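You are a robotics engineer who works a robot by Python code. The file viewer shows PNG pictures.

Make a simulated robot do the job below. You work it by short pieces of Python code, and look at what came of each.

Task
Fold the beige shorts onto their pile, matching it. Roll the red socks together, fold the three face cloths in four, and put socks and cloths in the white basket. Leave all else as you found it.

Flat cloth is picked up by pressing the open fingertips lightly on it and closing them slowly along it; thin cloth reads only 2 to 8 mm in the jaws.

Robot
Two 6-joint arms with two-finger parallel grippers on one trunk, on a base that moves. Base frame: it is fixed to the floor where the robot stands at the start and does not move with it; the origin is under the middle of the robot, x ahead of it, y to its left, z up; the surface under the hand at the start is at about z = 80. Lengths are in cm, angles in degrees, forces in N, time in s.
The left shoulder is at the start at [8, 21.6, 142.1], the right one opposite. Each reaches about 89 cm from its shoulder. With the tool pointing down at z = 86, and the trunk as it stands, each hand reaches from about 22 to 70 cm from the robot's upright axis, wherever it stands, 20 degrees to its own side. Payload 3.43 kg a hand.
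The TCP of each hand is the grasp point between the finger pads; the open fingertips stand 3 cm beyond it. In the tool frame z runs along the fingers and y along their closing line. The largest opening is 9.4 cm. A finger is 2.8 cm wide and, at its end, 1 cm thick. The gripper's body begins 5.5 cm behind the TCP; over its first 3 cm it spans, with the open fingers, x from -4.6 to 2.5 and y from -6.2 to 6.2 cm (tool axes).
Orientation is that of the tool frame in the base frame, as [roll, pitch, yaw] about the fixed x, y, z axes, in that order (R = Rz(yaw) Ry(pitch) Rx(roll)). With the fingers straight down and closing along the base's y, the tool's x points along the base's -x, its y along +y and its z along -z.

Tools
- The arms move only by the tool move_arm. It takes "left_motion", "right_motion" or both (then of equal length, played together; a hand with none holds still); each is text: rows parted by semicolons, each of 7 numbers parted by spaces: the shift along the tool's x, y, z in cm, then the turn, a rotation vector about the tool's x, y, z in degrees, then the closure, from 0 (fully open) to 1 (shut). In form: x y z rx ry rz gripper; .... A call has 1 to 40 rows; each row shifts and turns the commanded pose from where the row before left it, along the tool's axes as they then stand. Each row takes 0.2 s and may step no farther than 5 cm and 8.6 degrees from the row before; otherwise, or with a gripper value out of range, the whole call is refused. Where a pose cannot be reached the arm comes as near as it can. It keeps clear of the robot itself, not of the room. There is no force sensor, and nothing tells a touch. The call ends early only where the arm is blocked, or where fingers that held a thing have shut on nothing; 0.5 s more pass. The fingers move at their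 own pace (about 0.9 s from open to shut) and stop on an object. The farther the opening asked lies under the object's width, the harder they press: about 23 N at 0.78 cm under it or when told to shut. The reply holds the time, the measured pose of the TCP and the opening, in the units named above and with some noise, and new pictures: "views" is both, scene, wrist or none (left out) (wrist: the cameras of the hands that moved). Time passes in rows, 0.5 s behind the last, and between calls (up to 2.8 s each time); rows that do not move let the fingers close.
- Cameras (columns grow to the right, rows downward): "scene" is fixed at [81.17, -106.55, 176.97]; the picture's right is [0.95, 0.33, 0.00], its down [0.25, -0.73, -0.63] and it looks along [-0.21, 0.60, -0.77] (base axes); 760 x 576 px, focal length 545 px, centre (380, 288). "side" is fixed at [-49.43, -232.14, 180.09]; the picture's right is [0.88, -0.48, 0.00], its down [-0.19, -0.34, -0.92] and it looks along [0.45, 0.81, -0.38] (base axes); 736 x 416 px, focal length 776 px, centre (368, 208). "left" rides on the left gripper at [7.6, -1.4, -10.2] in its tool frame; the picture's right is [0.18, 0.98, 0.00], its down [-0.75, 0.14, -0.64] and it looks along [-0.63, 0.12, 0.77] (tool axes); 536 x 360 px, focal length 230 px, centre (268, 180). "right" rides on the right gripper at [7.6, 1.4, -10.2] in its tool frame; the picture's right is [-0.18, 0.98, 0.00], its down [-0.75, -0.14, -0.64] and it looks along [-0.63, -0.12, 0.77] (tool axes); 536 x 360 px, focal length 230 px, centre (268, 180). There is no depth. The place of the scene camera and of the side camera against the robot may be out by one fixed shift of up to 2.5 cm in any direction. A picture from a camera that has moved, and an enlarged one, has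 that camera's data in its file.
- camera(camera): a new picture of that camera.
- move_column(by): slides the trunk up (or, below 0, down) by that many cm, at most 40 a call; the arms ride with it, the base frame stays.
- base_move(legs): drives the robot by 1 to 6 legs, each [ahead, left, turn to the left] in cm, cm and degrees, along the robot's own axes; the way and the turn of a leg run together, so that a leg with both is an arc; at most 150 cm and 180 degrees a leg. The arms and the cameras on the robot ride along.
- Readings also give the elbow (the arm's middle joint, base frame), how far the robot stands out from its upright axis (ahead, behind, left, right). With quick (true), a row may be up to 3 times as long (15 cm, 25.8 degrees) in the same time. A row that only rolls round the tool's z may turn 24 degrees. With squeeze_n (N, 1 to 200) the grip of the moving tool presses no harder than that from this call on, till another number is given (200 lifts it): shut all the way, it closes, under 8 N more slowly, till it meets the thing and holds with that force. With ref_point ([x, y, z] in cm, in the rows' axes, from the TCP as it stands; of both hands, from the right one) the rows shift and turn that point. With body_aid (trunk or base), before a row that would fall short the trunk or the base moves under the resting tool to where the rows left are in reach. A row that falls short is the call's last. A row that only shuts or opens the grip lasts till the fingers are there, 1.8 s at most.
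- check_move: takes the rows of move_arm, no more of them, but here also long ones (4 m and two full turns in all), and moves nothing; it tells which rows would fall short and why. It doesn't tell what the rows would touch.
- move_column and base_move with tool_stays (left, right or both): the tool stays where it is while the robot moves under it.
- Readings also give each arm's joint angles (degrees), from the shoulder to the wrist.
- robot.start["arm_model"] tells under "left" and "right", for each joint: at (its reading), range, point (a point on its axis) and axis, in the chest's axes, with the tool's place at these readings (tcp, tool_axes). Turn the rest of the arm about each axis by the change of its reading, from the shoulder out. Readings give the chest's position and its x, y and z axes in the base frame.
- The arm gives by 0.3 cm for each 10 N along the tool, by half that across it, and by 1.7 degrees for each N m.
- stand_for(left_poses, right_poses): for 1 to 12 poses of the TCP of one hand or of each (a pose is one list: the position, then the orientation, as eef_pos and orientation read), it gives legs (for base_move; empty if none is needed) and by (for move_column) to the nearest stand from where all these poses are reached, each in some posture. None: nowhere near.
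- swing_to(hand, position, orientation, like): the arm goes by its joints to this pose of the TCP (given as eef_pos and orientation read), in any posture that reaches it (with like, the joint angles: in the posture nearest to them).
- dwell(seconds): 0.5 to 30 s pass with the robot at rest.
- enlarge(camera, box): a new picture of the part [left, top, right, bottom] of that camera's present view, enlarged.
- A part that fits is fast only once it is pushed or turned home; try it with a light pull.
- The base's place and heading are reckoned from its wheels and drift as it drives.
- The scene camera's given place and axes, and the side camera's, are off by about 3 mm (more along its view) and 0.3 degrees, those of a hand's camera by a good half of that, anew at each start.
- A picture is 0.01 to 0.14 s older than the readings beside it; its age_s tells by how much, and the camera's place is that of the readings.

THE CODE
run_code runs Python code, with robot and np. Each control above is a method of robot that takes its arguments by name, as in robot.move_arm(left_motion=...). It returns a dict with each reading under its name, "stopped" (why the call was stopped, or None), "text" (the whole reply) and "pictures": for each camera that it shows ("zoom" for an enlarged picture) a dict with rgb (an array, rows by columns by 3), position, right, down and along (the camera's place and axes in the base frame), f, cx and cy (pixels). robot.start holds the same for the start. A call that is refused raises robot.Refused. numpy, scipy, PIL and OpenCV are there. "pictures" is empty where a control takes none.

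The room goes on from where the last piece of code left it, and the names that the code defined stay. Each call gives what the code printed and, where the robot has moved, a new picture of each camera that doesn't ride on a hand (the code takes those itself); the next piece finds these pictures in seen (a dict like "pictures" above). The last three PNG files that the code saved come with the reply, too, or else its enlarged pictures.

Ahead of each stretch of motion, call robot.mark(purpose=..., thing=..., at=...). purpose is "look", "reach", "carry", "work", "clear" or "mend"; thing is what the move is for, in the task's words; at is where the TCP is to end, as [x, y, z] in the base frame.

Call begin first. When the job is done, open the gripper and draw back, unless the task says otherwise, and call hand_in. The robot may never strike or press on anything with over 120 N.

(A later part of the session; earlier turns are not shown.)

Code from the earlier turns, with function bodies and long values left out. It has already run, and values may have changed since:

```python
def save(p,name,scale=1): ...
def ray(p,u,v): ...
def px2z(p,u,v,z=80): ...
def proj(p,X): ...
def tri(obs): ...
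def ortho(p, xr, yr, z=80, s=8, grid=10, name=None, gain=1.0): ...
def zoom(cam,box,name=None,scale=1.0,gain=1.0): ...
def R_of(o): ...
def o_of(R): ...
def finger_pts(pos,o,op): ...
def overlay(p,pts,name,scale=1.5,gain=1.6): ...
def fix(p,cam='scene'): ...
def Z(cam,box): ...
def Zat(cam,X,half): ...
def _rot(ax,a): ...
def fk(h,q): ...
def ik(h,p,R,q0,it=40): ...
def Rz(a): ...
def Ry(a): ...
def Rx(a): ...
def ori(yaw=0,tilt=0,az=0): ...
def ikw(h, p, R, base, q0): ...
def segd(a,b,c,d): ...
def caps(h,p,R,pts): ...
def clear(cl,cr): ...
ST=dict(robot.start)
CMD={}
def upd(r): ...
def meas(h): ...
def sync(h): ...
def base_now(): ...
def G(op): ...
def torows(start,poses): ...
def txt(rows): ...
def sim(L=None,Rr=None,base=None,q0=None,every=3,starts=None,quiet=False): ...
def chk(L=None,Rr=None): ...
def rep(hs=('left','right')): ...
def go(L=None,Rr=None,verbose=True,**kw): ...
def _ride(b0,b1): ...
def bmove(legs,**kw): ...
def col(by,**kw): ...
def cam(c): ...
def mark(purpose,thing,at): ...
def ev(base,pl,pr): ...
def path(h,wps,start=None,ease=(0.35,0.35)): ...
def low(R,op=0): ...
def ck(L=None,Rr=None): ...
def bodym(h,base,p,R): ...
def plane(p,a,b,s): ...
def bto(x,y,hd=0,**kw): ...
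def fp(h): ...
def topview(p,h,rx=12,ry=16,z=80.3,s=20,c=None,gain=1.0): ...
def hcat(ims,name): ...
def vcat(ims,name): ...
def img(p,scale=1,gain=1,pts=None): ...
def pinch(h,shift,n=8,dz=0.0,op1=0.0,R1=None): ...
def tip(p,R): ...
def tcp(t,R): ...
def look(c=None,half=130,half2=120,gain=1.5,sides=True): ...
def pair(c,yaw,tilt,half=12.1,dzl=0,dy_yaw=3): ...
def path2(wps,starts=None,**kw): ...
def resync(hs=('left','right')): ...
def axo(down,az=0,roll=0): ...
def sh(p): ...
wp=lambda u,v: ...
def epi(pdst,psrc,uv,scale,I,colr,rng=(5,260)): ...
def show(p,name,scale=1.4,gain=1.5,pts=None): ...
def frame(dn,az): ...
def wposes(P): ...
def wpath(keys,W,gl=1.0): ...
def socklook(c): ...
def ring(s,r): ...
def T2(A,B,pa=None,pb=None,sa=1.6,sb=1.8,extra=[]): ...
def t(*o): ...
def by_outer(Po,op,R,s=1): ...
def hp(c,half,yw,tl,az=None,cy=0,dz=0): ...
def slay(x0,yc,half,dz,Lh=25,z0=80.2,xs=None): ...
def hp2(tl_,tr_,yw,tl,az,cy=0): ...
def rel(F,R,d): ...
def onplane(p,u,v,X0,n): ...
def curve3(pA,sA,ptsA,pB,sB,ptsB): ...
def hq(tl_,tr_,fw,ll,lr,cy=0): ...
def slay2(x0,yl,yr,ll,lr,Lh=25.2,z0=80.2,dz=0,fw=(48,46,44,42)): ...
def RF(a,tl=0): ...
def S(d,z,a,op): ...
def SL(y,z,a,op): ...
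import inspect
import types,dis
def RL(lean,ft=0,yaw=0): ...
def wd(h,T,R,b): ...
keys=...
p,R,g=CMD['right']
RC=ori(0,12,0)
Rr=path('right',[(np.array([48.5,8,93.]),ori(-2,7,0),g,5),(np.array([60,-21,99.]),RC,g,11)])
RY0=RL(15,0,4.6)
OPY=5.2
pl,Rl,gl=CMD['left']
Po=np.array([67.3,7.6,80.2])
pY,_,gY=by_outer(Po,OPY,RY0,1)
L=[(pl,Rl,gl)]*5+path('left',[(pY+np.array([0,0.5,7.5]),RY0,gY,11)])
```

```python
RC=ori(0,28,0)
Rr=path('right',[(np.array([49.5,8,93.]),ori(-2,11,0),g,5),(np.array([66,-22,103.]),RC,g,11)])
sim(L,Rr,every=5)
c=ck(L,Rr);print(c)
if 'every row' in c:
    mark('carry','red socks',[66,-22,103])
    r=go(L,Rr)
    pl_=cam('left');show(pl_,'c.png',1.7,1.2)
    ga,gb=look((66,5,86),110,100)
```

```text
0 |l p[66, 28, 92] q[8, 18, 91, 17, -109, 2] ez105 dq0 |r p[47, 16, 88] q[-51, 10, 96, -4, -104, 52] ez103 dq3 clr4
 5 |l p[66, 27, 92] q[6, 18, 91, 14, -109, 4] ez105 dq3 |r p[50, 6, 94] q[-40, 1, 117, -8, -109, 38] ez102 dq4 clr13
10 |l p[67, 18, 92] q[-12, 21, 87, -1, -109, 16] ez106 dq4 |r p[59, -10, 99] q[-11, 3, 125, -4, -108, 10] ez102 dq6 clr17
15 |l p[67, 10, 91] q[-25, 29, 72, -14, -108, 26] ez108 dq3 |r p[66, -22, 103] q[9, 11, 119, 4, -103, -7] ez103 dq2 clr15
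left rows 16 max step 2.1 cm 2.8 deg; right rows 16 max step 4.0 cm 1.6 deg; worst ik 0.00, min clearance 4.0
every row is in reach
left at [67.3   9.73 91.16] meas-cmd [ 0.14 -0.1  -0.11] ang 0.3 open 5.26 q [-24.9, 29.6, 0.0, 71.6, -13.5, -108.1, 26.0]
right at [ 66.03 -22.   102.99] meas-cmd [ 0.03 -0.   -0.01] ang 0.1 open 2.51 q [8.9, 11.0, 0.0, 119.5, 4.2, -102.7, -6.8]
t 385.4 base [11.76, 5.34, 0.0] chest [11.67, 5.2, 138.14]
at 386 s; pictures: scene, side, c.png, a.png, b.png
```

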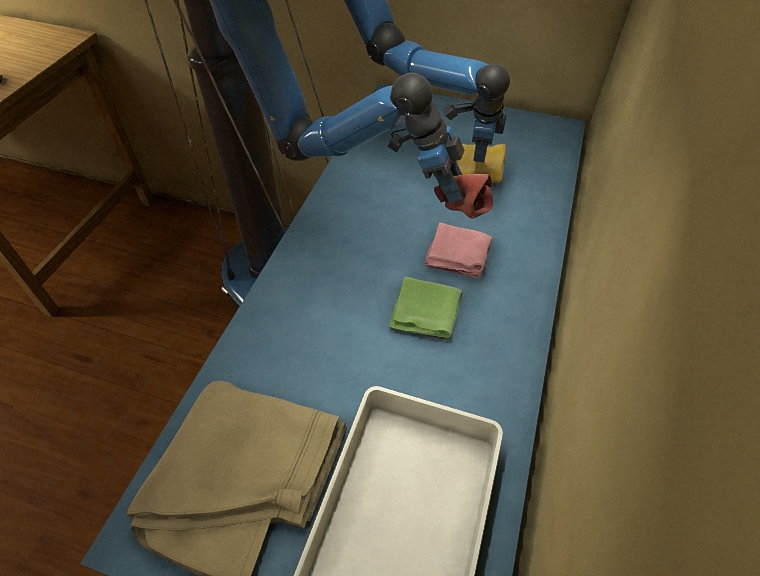

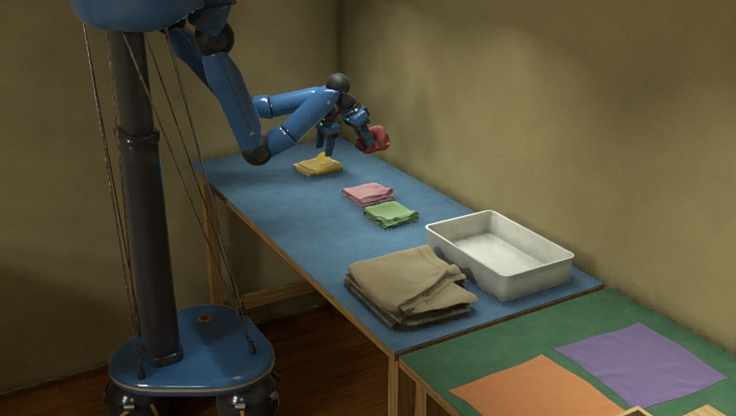

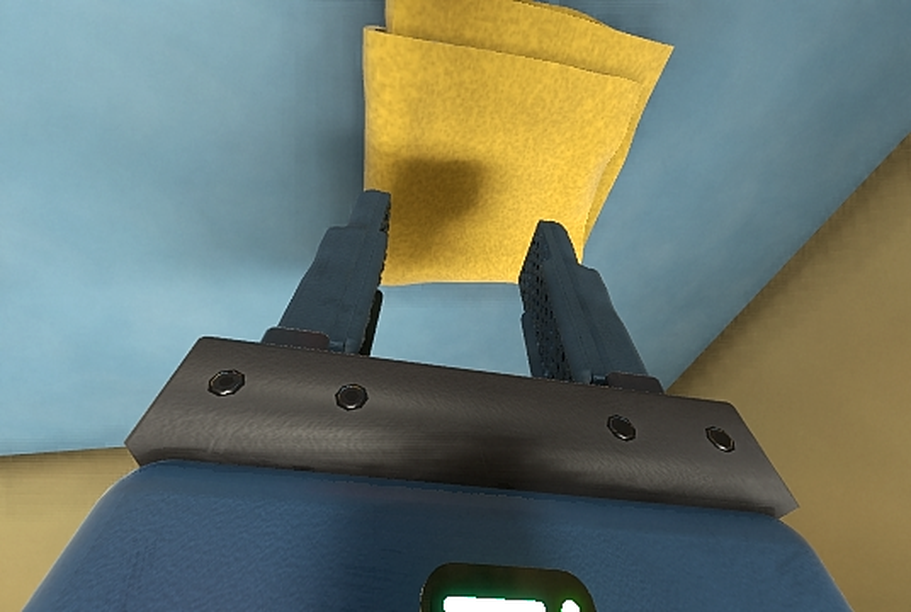

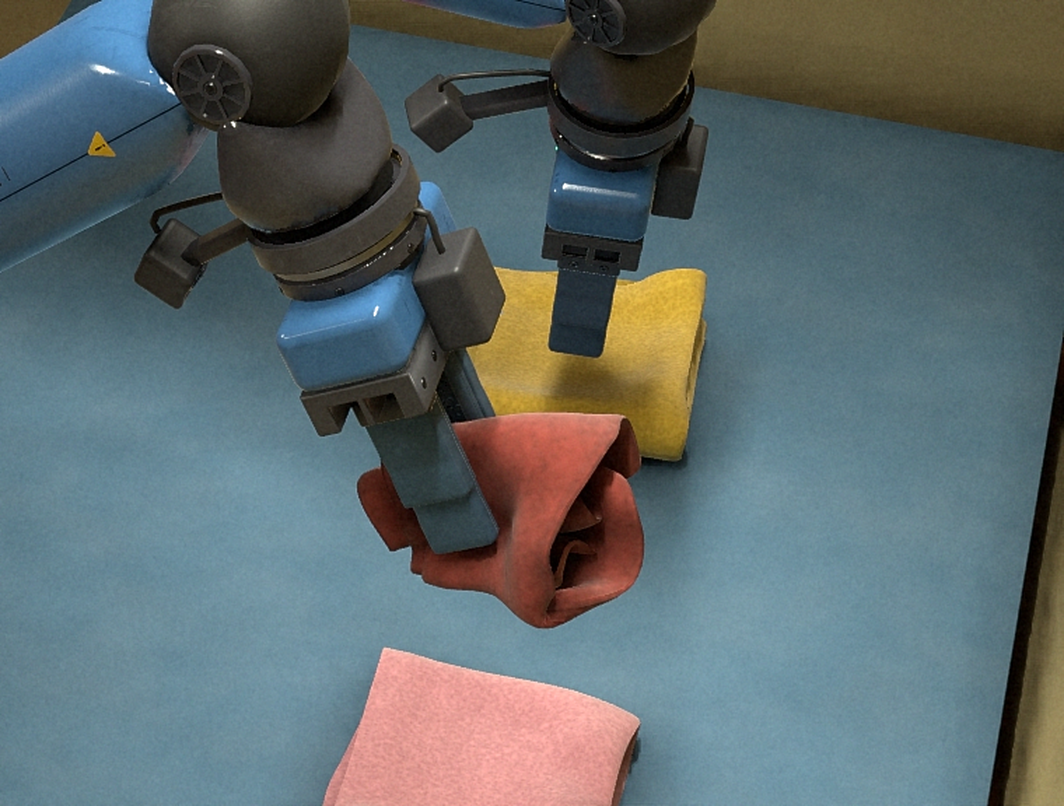

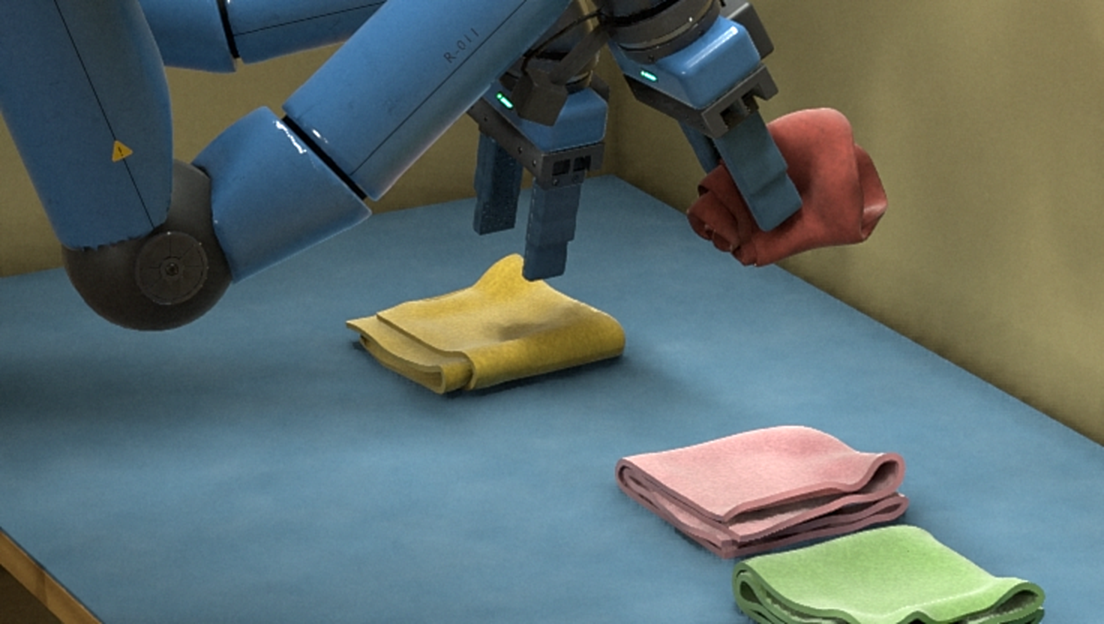

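```python
s=1.7
for nm,(u,v) in {'fold near':(364,28),'fold':(365,100),'fold mid':(366,185),'far edge':(385,285),'far edge2':(515,282),'top corner':(640,80),'inner corner':(673,47),'inner near':(386,5)}.items():
    print(nm,[np.round(px2z(pl_,u/s,v/s,z)[:2],1).tolist() for z in (80.5,81.5,82.5)])
print(pl_['position'])
gb=Zat('side',(66,12,82),62);show(gb,'b.png',1.5,1.4,pts=None)
print(low(RY0,OPY), fp('left'))
```

```text
fold near [[62.0, 7.1], [61.9, 7.0], [61.8, 6.9]]
fold [[64.8, 7.4], [64.5, 7.3], [64.3, 7.2]]
fold mid [[68.9, 8.0], [68.4, 7.8], [68.0, 7.7]]
far edge [[75.5, 10.0], [74.7, 9.8], [74.0, 9.5]]
far edge2 [[74.6, 19.3], [73.9, 18.6], [73.1, 17.9]]
top corner [[60.9, 21.4], [60.8, 20.6], [60.8, 19.8]]
inner corner [[59.1, 22.4], [59.1, 21.5], [59.2, 20.7]]
inner near [[61.0, 7.9], [61.0, 7.7], [60.9, 7.6]]
[ 59.94   5.2  100.72]
3.762102579818803 [[68.83845627  8.06538024 87.59081335]
 [68.9160301   7.10122817 87.3370554 ]
 [66.04747541  7.84082325 87.59081335]
 [66.12504924  6.87667119 87.3370554 ]
 [68.43041791 13.13682011 88.92558014]
 [68.35284407 14.10097217 89.17933808]
 [65.63943705 12.91226312 88.92558014]
 [65.56186321 13.87641518 89.17933808]]
at 386 s; pictures: b.png
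```

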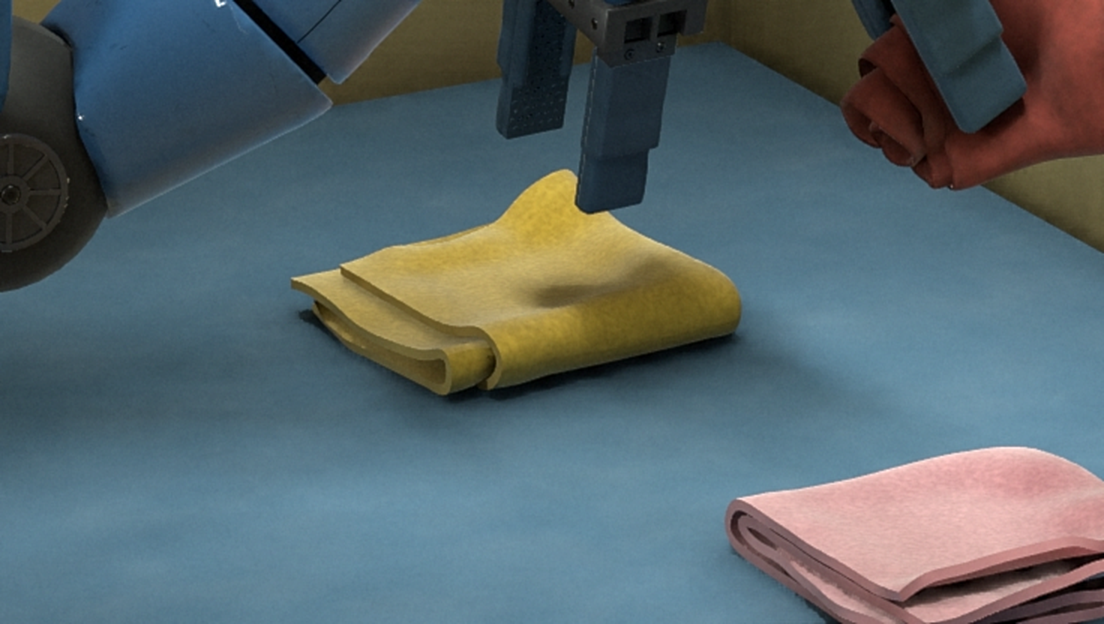

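```python
def edge_pose(Pin,op,lean,yaw,s=1,ft=0,zo=None):
    """Pin: inner pad tip (x,y,z); s=+1: inner finger on +y side"""
    R=RL(lean,ft,yaw)
    T=np.array(Pin,float)-s*op/2*R[:,1]
    return (tcp(T,R),R,G(op))
yawY=6.5;OPY=5.4
Pin=np.array([66.9,11.95,81.8])
P0=edge_pose(Pin,OPY,15,yawY)
print('outer low',P0[0][2]-low(P0[1],OPY), 'outer pad tip',tip(P0[0],P0[1])-OPY/2*P0[1][:,1])
L=path('left',[(P0[0]+np.array([0,0,2.5]),P0[1],P0[2],3),(P0[0],P0[1],P0[2],4)])
cl=[]
for op,le in [(4.9,16.3),(4.4,18),(3.9,19.8),(3.5,21.5)]:
    cl.append(edge_pose(Pin,op,le,yawY)); print(op,le,round(cl[-1][0][2]-low(cl[-1][1],op),2))
sim(L+cl,None,every=5)
c=ck(L+cl,None);print(c)
if 'every row' in c:
    mark('reach','yellow face cloth',P0[0].round(1).tolist())
    r=go(L,None)
    pl_=cam('left');show(pl_,'c.png',1.7,1.2)
    gb=Zat('side',(66,12,83),62);show(gb,'b.png',1.5,1.4)
```

```text
outer low 80.21098157276134 outer pad tip [67.4904679   6.76752974 80.40237716]
4.9 16.3 80.22
4.4 18 80.21
3.9 19.8 80.22
3.5 21.5 80.24
 0 |l p[67, 9, 90] q[-25, 30, 69, -13, -106, 27] ez109 dq2 clr15
 5 |l p[67, 9, 84] q[-26, 31, 56, -13, -96, 32] ez109 dq1 clr14
10 |l p[67, 9, 84] q[-27, 34, 50, -18, -96, 34] ez110 dq2 clr13
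left rows 11 max step 2.1 cm 1.8 deg; worst ik 0.01, min clearance 13.4
every row is in reach
left at [67.39  8.56 84.02] meas-cmd [ 0.11 -0.03  0.02] ang 0.5 open 5.26 q [-26.0, 31.8, 0.0, 55.0, -12.5, -94.7, 31.8]
t 388.0 base [11.77, 5.34, 0.0] chest [11.64, 5.23, 138.14]
at 388 s; pictures: scene, side, c.png, b.png
```

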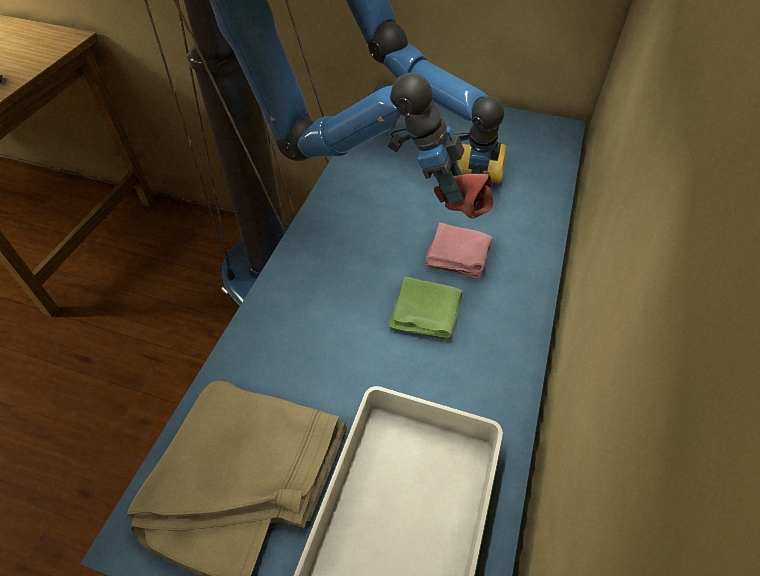

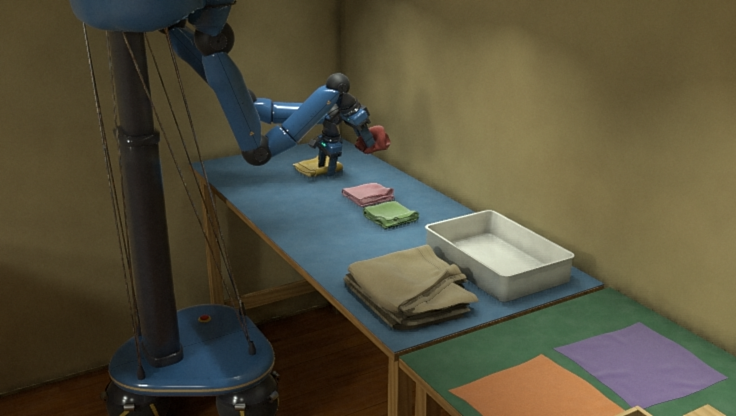

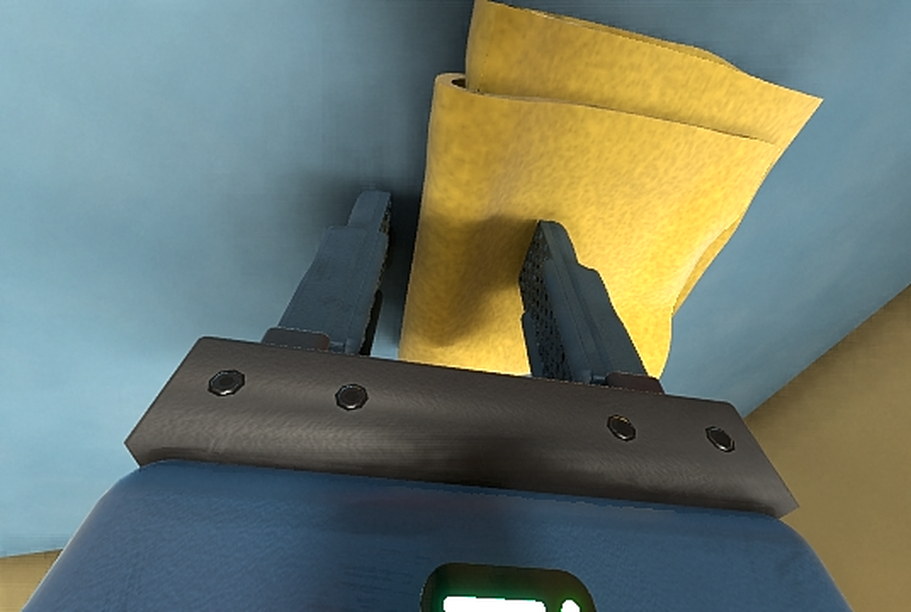

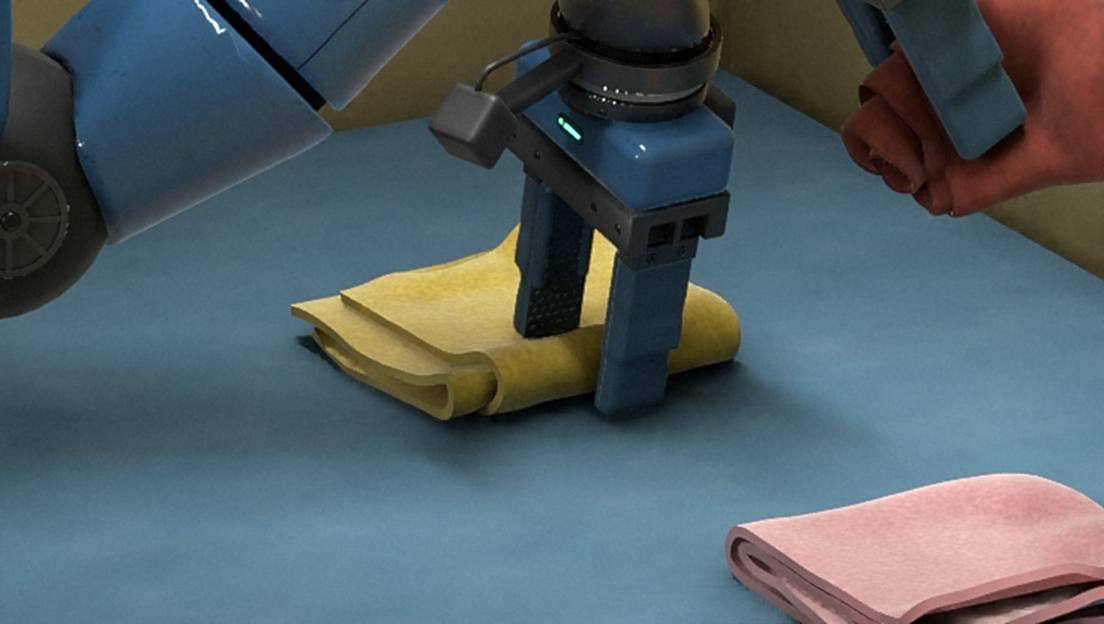

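```python
Pin=np.array([66.9,11.95,81.65])
cl=[]
for op,le in [(4.9,15.5),(4.4,17),(3.9,18.7),(3.4,20.7),(3.0,22.5)]:
    cl.append(edge_pose(Pin,op,le,yawY)); print(op,le,round(cl[-1][0][2]-low(cl[-1][1],op),2))
c=ck(cl,None);print(c)
if 'every row' in c:
    r=go(cl,None)
    pl_=cam('left');show(pl_,'c.png',1.7,1.2)
    gb=Zat('side',(66,12,83),62);show(gb,'b.png',1.5,1.4)
```

```text
4.9 15.5 80.14
4.4 17 80.15
3.9 18.7 80.16
3.4 20.7 80.18
3.0 22.5 80.21
every row is in reach
left at [67.31  9.36 83.89] meas-cmd [ 0.12 -0.07  0.04] ang 0.3 open 2.93 q [-27.5, 34.6, 0.0, 48.5, -18.6, -95.5, 33.9]
t 389.5 base [11.77, 5.34, 0.0] chest [11.65, 5.22, 138.14]
at 390 s; pictures: scene, side, c.png, b.png
```

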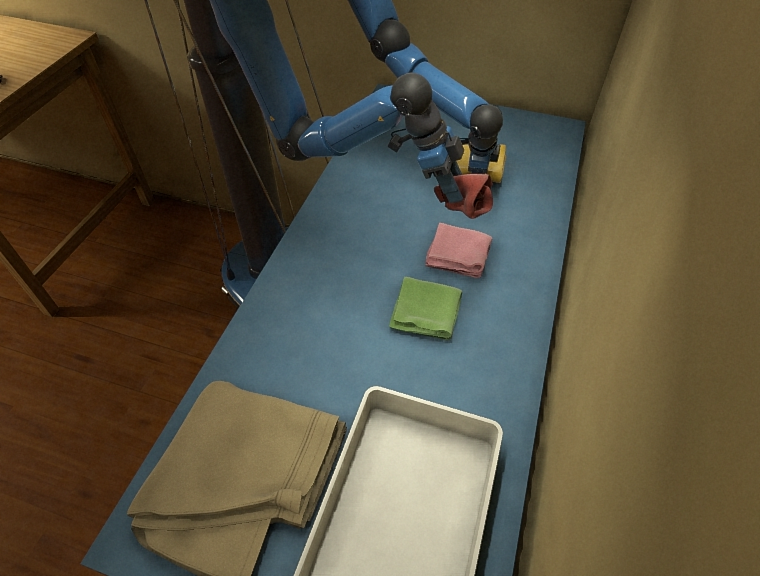

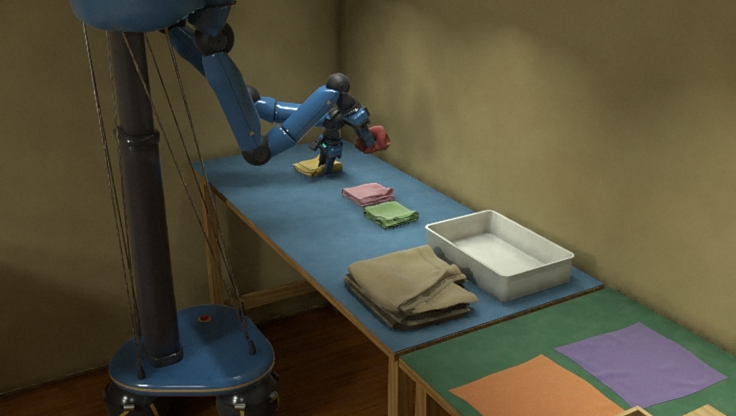

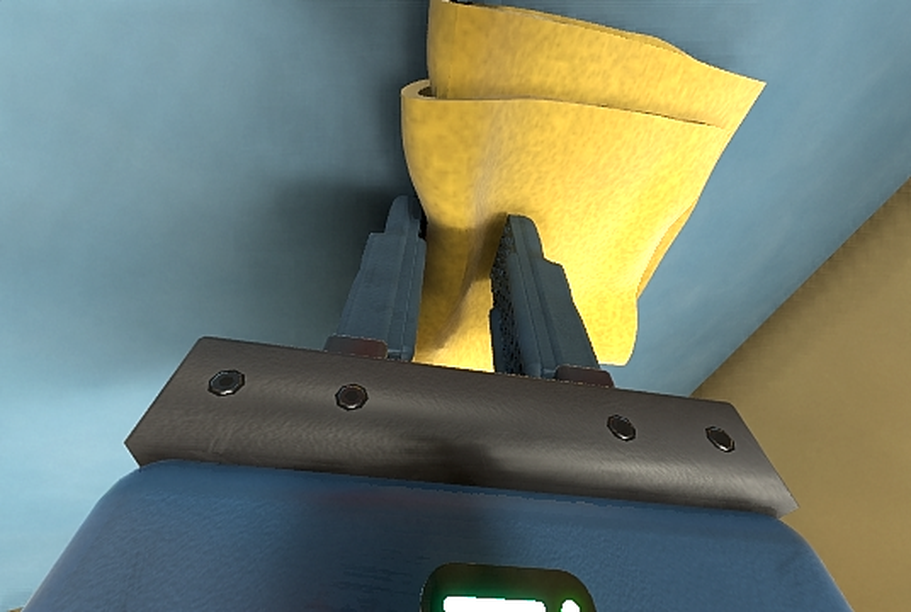

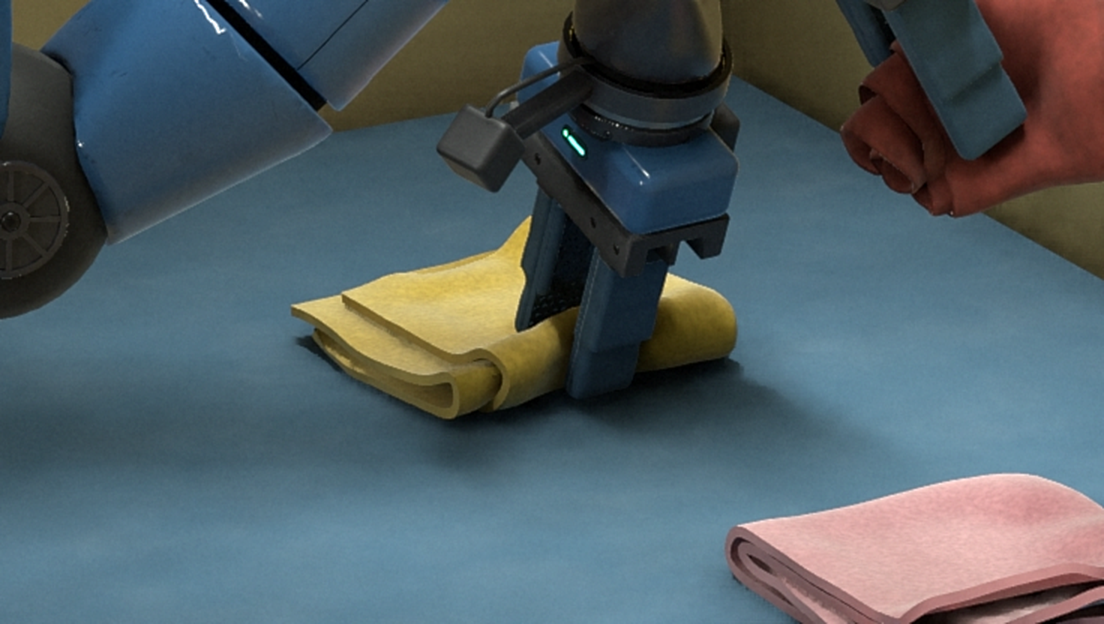

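```python
cl=[]
for op,le,dz in [(2.5,24.5,-0.05),(2.0,26,-0.15),(1.5,27,-0.2)]:
    cl.append(edge_pose(Pin+np.array([0,0,dz]),op,le,yawY)); print(op,le,round(cl[-1][0][2]-low(cl[-1][1],op),2))
cl+=[(cl[-1][0],cl[-1][1],G(0.7)),(cl[-1][0]+np.array([0,0,0.05]),cl[-1][1],1.0)]
c=ck(cl,None);print(c)
if 'every row' in c:
    r=go(cl,None)
    pl_=cam('left');show(pl_,'c.png',1.7,1.2)
    gb=Zat('side',(66,12,83),62);show(gb,'b.png',1.5,1.4)
```

```text
2.5 24.5 80.25
2.0 26 80.29
1.5 27 80.42
every row is in reach
left at [67.25  9.92 83.89] meas-cmd [ 0.12 -0.01  0.06] ang 0.3 open 1.11 q [-28.3, 36.5, 0.0, 43.8, -22.1, -95.7, 35.3]
t 391.5 base [11.76, 5.34, 0.0] chest [11.62, 5.22, 138.14]
at 392 s; pictures: scene, side, c.png, b.png
```

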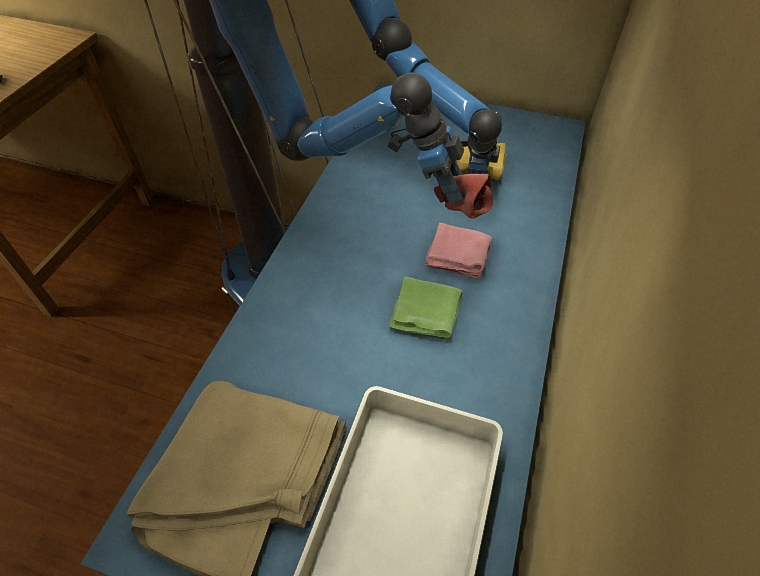

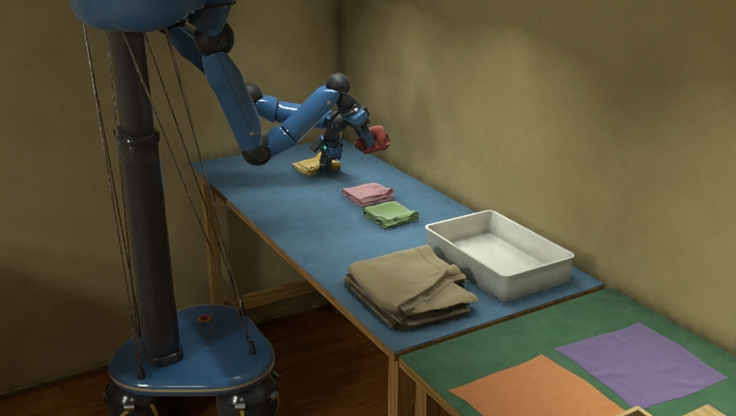

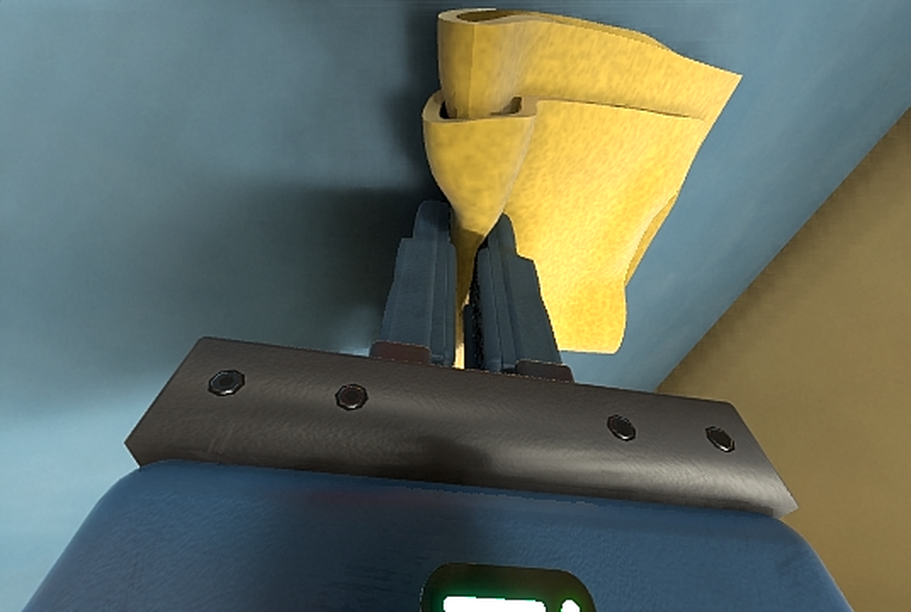

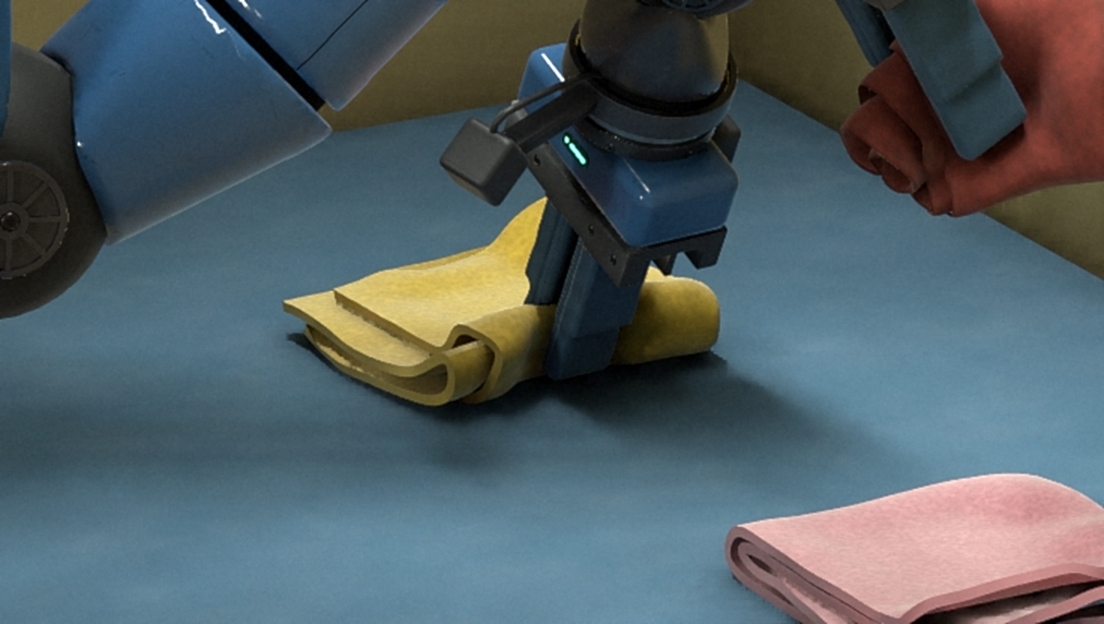

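```python
mark('carry','yellow face cloth',[67.5,12,92])
p,R,g=CMD['left'];T=tip(p,R)
R1=RL(27,3,5)
L=path('left',[(tcp(T+np.array([0,0.8,4]),R),R,1.0,4),(tcp(T+np.array([0.3,2.5,8.5]),R1),R1,1.0,4)])
c=ck(L,None);print(c)
if 'every row' in c:
    r=go(L,None)
    pl_=cam('left');show(pl_,'c.png',1.7,1.2)
    gb=Zat('side',(66,12,86),62);show(gb,'b.png',1.5,1.4)
```

```text
every row is in reach
left at [67.34 12.47 92.27] meas-cmd [ 0.1   0.05 -0.06] ang 0.2 open 1.06 q [-26.6, 29.5, 0.0, 71.0, -26.2, -110.3, 23.7]
t 393.7 base [11.77, 5.34, 0.0] chest [11.66, 5.24, 138.13]
at 394 s; pictures: scene, side, c.png, b.png
```

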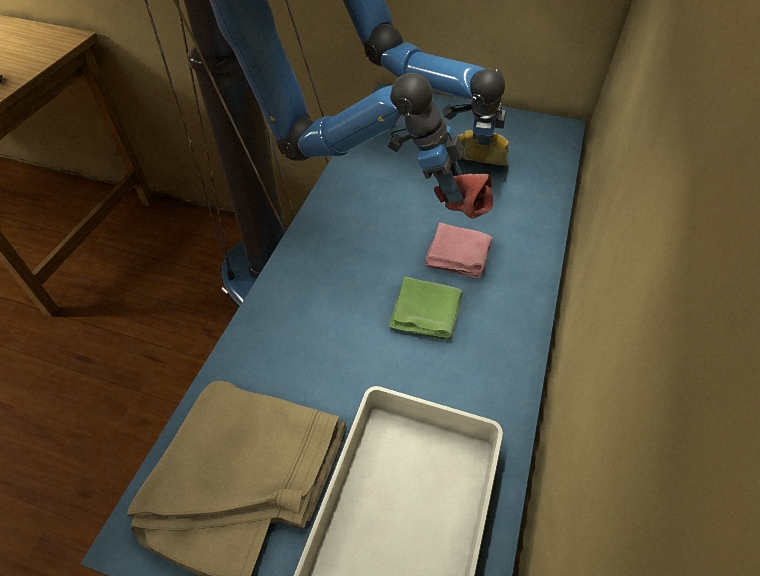

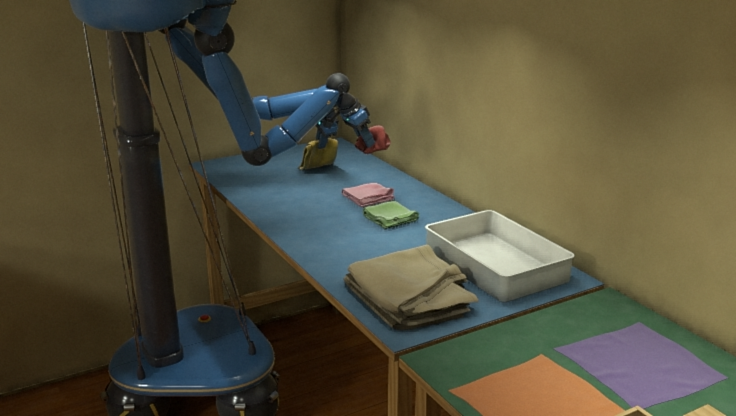

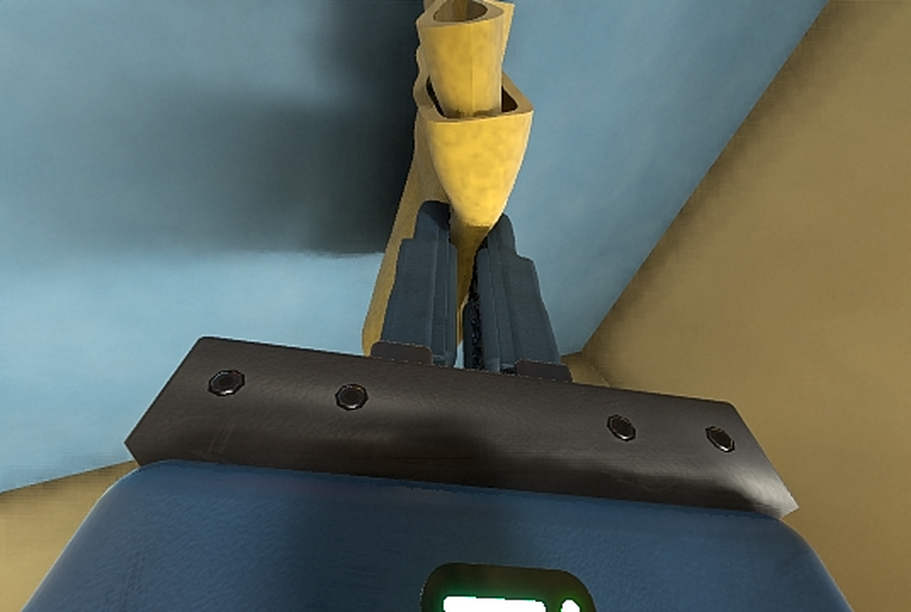

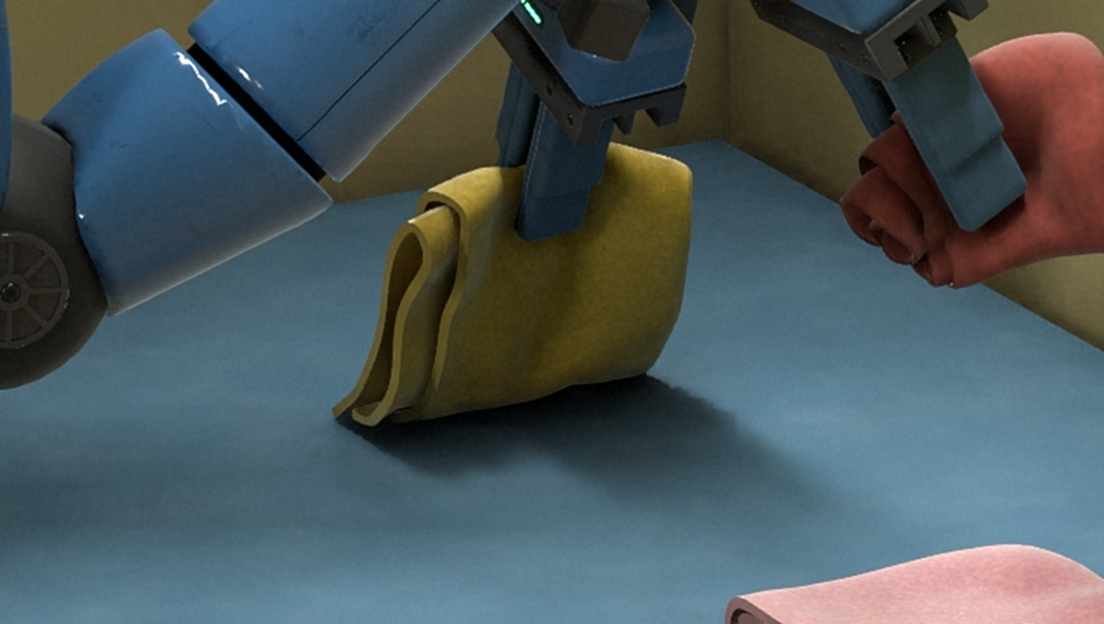

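```python
R2=RL(20,13,6)
T2_=np.array([72.5,16.0,102.5])
L=path('left',[(tcp(T2_,R2),R2,1.0,8)])
sim(L,None,every=3)
c=ck(L,None);print(c)
if 'every row' in c:
    mark('carry','yellow face cloth',(tcp(T2_,R2)).round(1).tolist())
    r=go(L,None)
    gb=Zat('side',(70,12,96),70);show(gb,'b.png',1.5,1.4,pts=None)
    print(gb.keys())
```

```text
0 |l p[68, 13, 93] q[-26, 29, 73, -26, -111, 23] ez108 dq2 clr14
 3 |l p[70, 14, 99] q[-24, 31, 81, -27, -114, 17] ez109 dq3 clr17
 4 |l p[70, 14, 101] q[-23, 32, 84, -27, -115, 15] ez109 dq2 ERR0.3 clr18
 5 |l p[71, 14, 103] q[-23, 33, 85, -27, -115, 14] ez110 dq2 ERR1.0 clr20
 6 |l p[72, 15, 104] q[-22, 34, 87, -27, -115, 13] ez110 dq2 ERR1.3 clr21
 7 |l p[72, 15, 105] q[-22, 34, 88, -27, -115, 12] ez110 dq1 ERR1.3 clr22
left rows 8 max step 2.3 cm 1.5 deg; worst ik 1.35, min clearance 13.8
left hand would fall short: row 6 (row 6: joint 5 at its end (1 is at the shoulder); short by 1.1 cm and 1.0 degrees; the last pose is in reach with the trunk moved by 5.0 cm; with body_aid the robot looks for a place from which the rows are in reach)
at 394 s; pictures: scene, side
```

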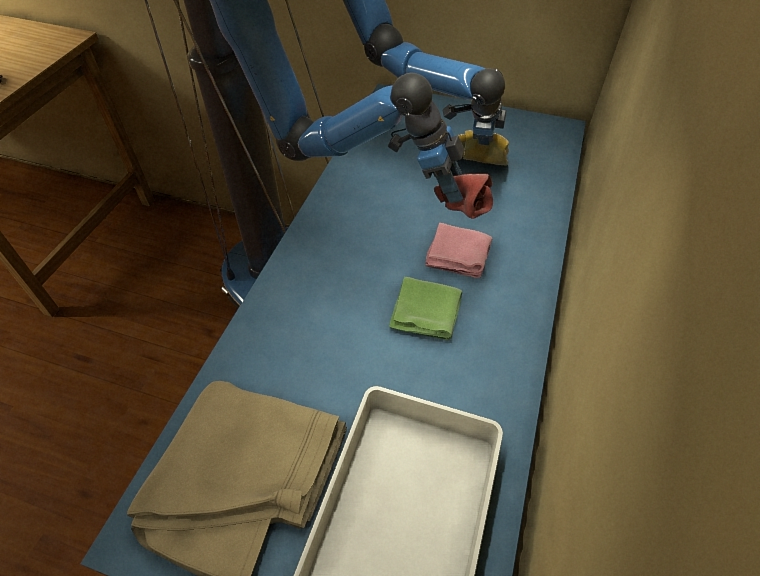

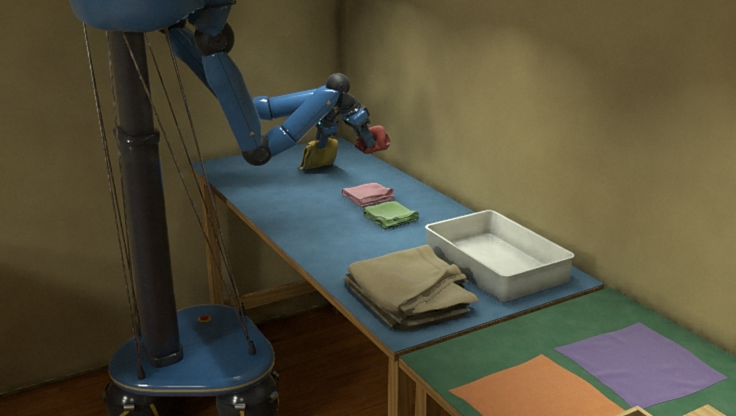

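```python
R2=RL(18,14,5)
T2_=np.array([74.8,14.5,102.3])
L=path('left',[(tcp(T2_,R2),R2,1.0,8)])
sim(L,None,every=3)
c=ck(L,None);print(c)
if 'every row' in c:
    mark('carry','yellow face cloth',(tcp(T2_,R2)).round(1).tolist())
    r=go(L,None)
    pts=[sh(np.array([x,y,z])) for x in(68,82) for y in (15,) for z in (88,90,92)]
    ga,gb=look((73,14,96),75,70)
    show(gb,'b.png',1.5,1.4,pts=[np.array([x,16,z]) for x in(67,82) for z in (88,90,92)])
```

```text
0 |l p[68, 12, 93] q[-26, 29, 73, -26, -111, 23] ez108 dq2 clr14
 3 |l p[71, 13, 99] q[-24, 32, 79, -26, -112, 18] ez109 dq2 clr17
 6 |l p[74, 13, 104] q[-22, 36, 82, -25, -113, 14] ez111 dq1 clr21
 7 |l p[74, 14, 105] q[-22, 37, 83, -24, -113, 13] ez111 dq1 clr21
left rows 8 max step 2.4 cm 1.8 deg; worst ik 0.00, min clearance 13.8
every row is in reach
left at [ 74.28  13.61 105.08] meas-cmd [0.12 0.07 0.01] ang 0.3 open 1.05 q [-21.7, 36.8, 0.0, 83.1, -24.5, -112.9, 13.4]
t 396.3 base [11.76, 5.34, 0.0] chest [11.64, 5.25, 138.14]
Traceback (most recent call last):
  File "code187", line 9, in <module>
    pts=[sh(np.array([x,y,z])) for x in(68,82) for y in (15,) for z in (88,90,92)]
         ~~^^^^^^^^^^^^^^^^^^^
  File "code58", line 3, in sh
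    def sh(p): return dict(p,position=np.array(p['position'])+OFF)
                                               ~^^^^^^^^^^^^
IndexError: only integers, slices (`:`), ellipsis (`...`), numpy.newaxis (`None`) and integer or boolean arrays are valid indices
at 396 s; pictures: scene, side
```

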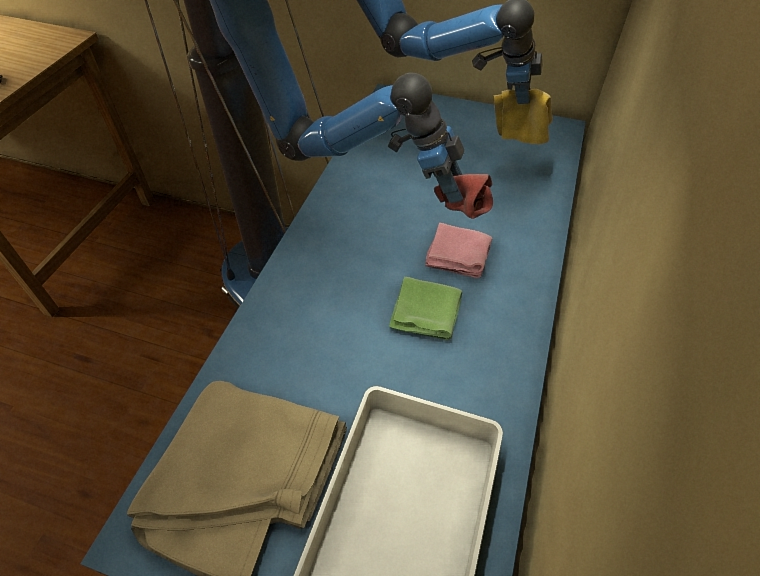

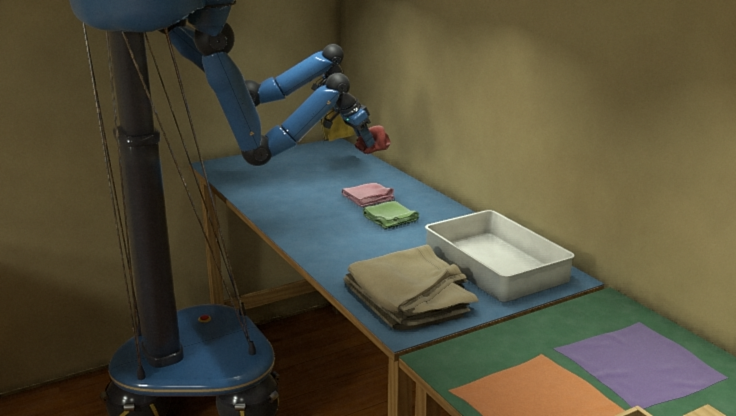

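```python
ga,gb=look((73,14,96),70,62)
show(gb,'b.png',1.5,1.4,pts=[np.array([x,16,z]) for x in(69,83) for z in (88,90,92)])
show(ga,'a.png',1.4,1.4,pts=[np.array([x,16,z]) for x in(69,83) for z in (88,90,92)])
pl_=cam('left');show(pl_,'c.png',1.7,1.2)
```

```text
at 398 s; pictures: b.png, a.png, c.png
```

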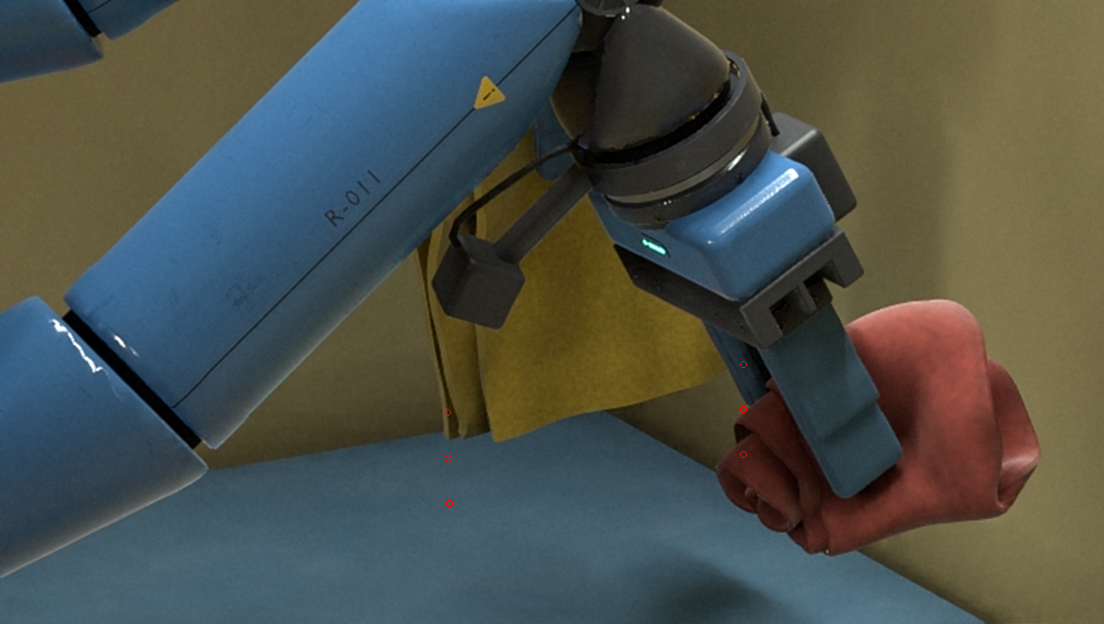

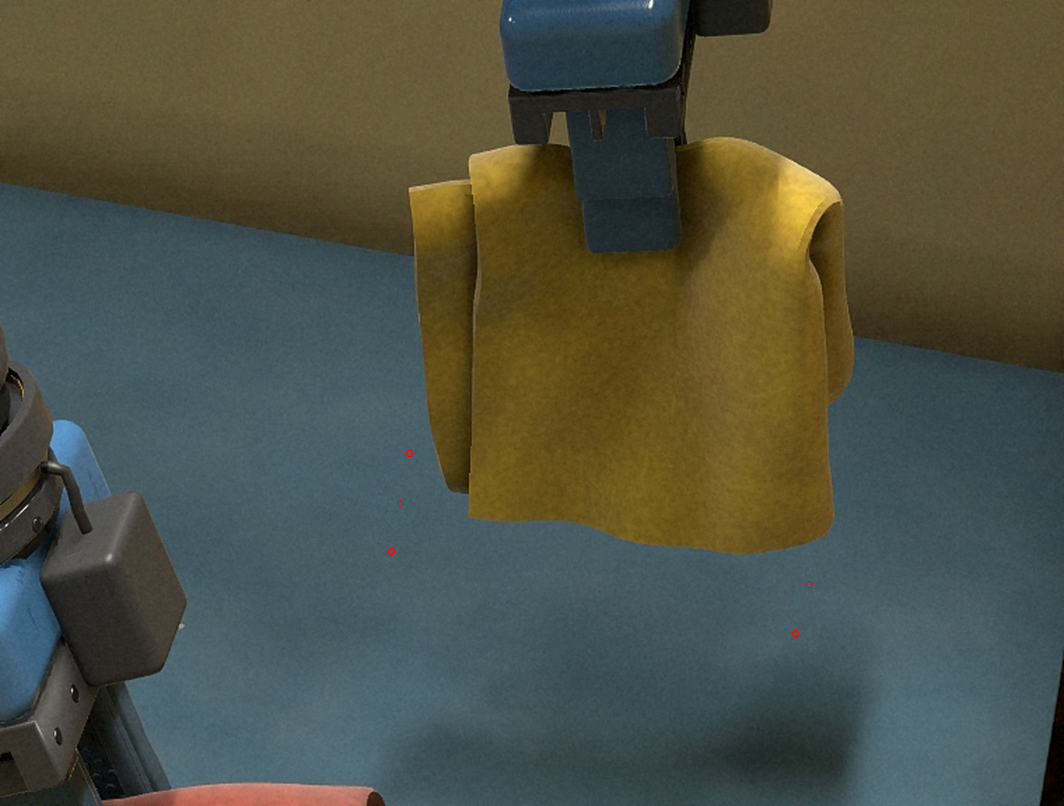

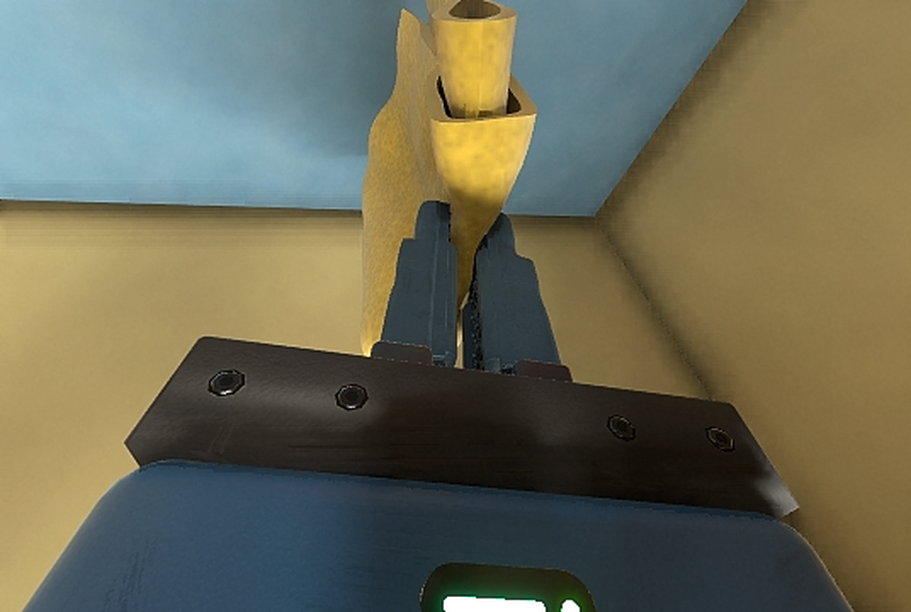

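```python
mark('carry','yellow face cloth and red socks',[74.4,-71.2,105])
r=bto(12.0,-79.5,0)
print(CMD['left'][0],CMD['right'][0],ST['left_opening'],ST['right_opening'])
ga,gb=look((74,-78,90),200,110)
pl_=cam('left');show(pl_,'c.png',1.7,1.2)
```

```text
STOPPED time: 406.8
left_eef_pos: [74.38, -60.94, 105.01]
left_orientation: [161.2, 13.4, -179.8]
left_opening: 1.05
left_joint angles: [-21.7, 36.8, 0.0, 83.0, -24.5, -112.8, 13.5]
left_elbow: [42.6, -56.5, 111.4]
right_eef_pos: [65.79, -96.42, 103.01]
right_orientation: [-180.0, 28.1, 179.5]
right_opening: 2.51
right_joint angles: [8.9, 11.1, 0.0, 119.5, 4.3, -102.7, -6.9]
right_elbow: [29.9, -92.0, 103.3]
trunk travel left (down, up): [-71.3, 12.7]
robot x, y, heading: [11.67, -68.7, -0.4]
stands out: [66.0, 40.0, 37.0, 35.0]
chest position: [11.67, -68.7, 138.14]
chest axes: [[1.0, -0.0075, -0.0003], [0.0075, 1.0, 0.0001], [0.0003, -0.0001, 1.0]]
stopped in leg 1: the robot was blocked (the scanner: something stands in the base's way); the commanded pose is now the measured one
left at [ 74.38 -60.94 105.01] meas-cmd [0. 0. 0.] ang 0.0 open 1.05 q [-21.7, 36.8, 0.0, 83.0, -24.5, -112.8, 13.5]
right at [ 65.79 -96.42 103.01] meas-cmd [0. 0. 0.] ang 0.0 open 2.51 q [8.9, 11.1, 0.0, 119.5, 4.3, -102.7, -6.9]
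t 406.8 base [11.67, -68.7, -0.4] chest [11.67, -68.7, 138.14]
[ 74.38 -60.94 105.01] [ 65.79 -96.42 103.01] 1.05 2.51
at 407 s; pictures: scene, side, a.png, b.png, c.png
```

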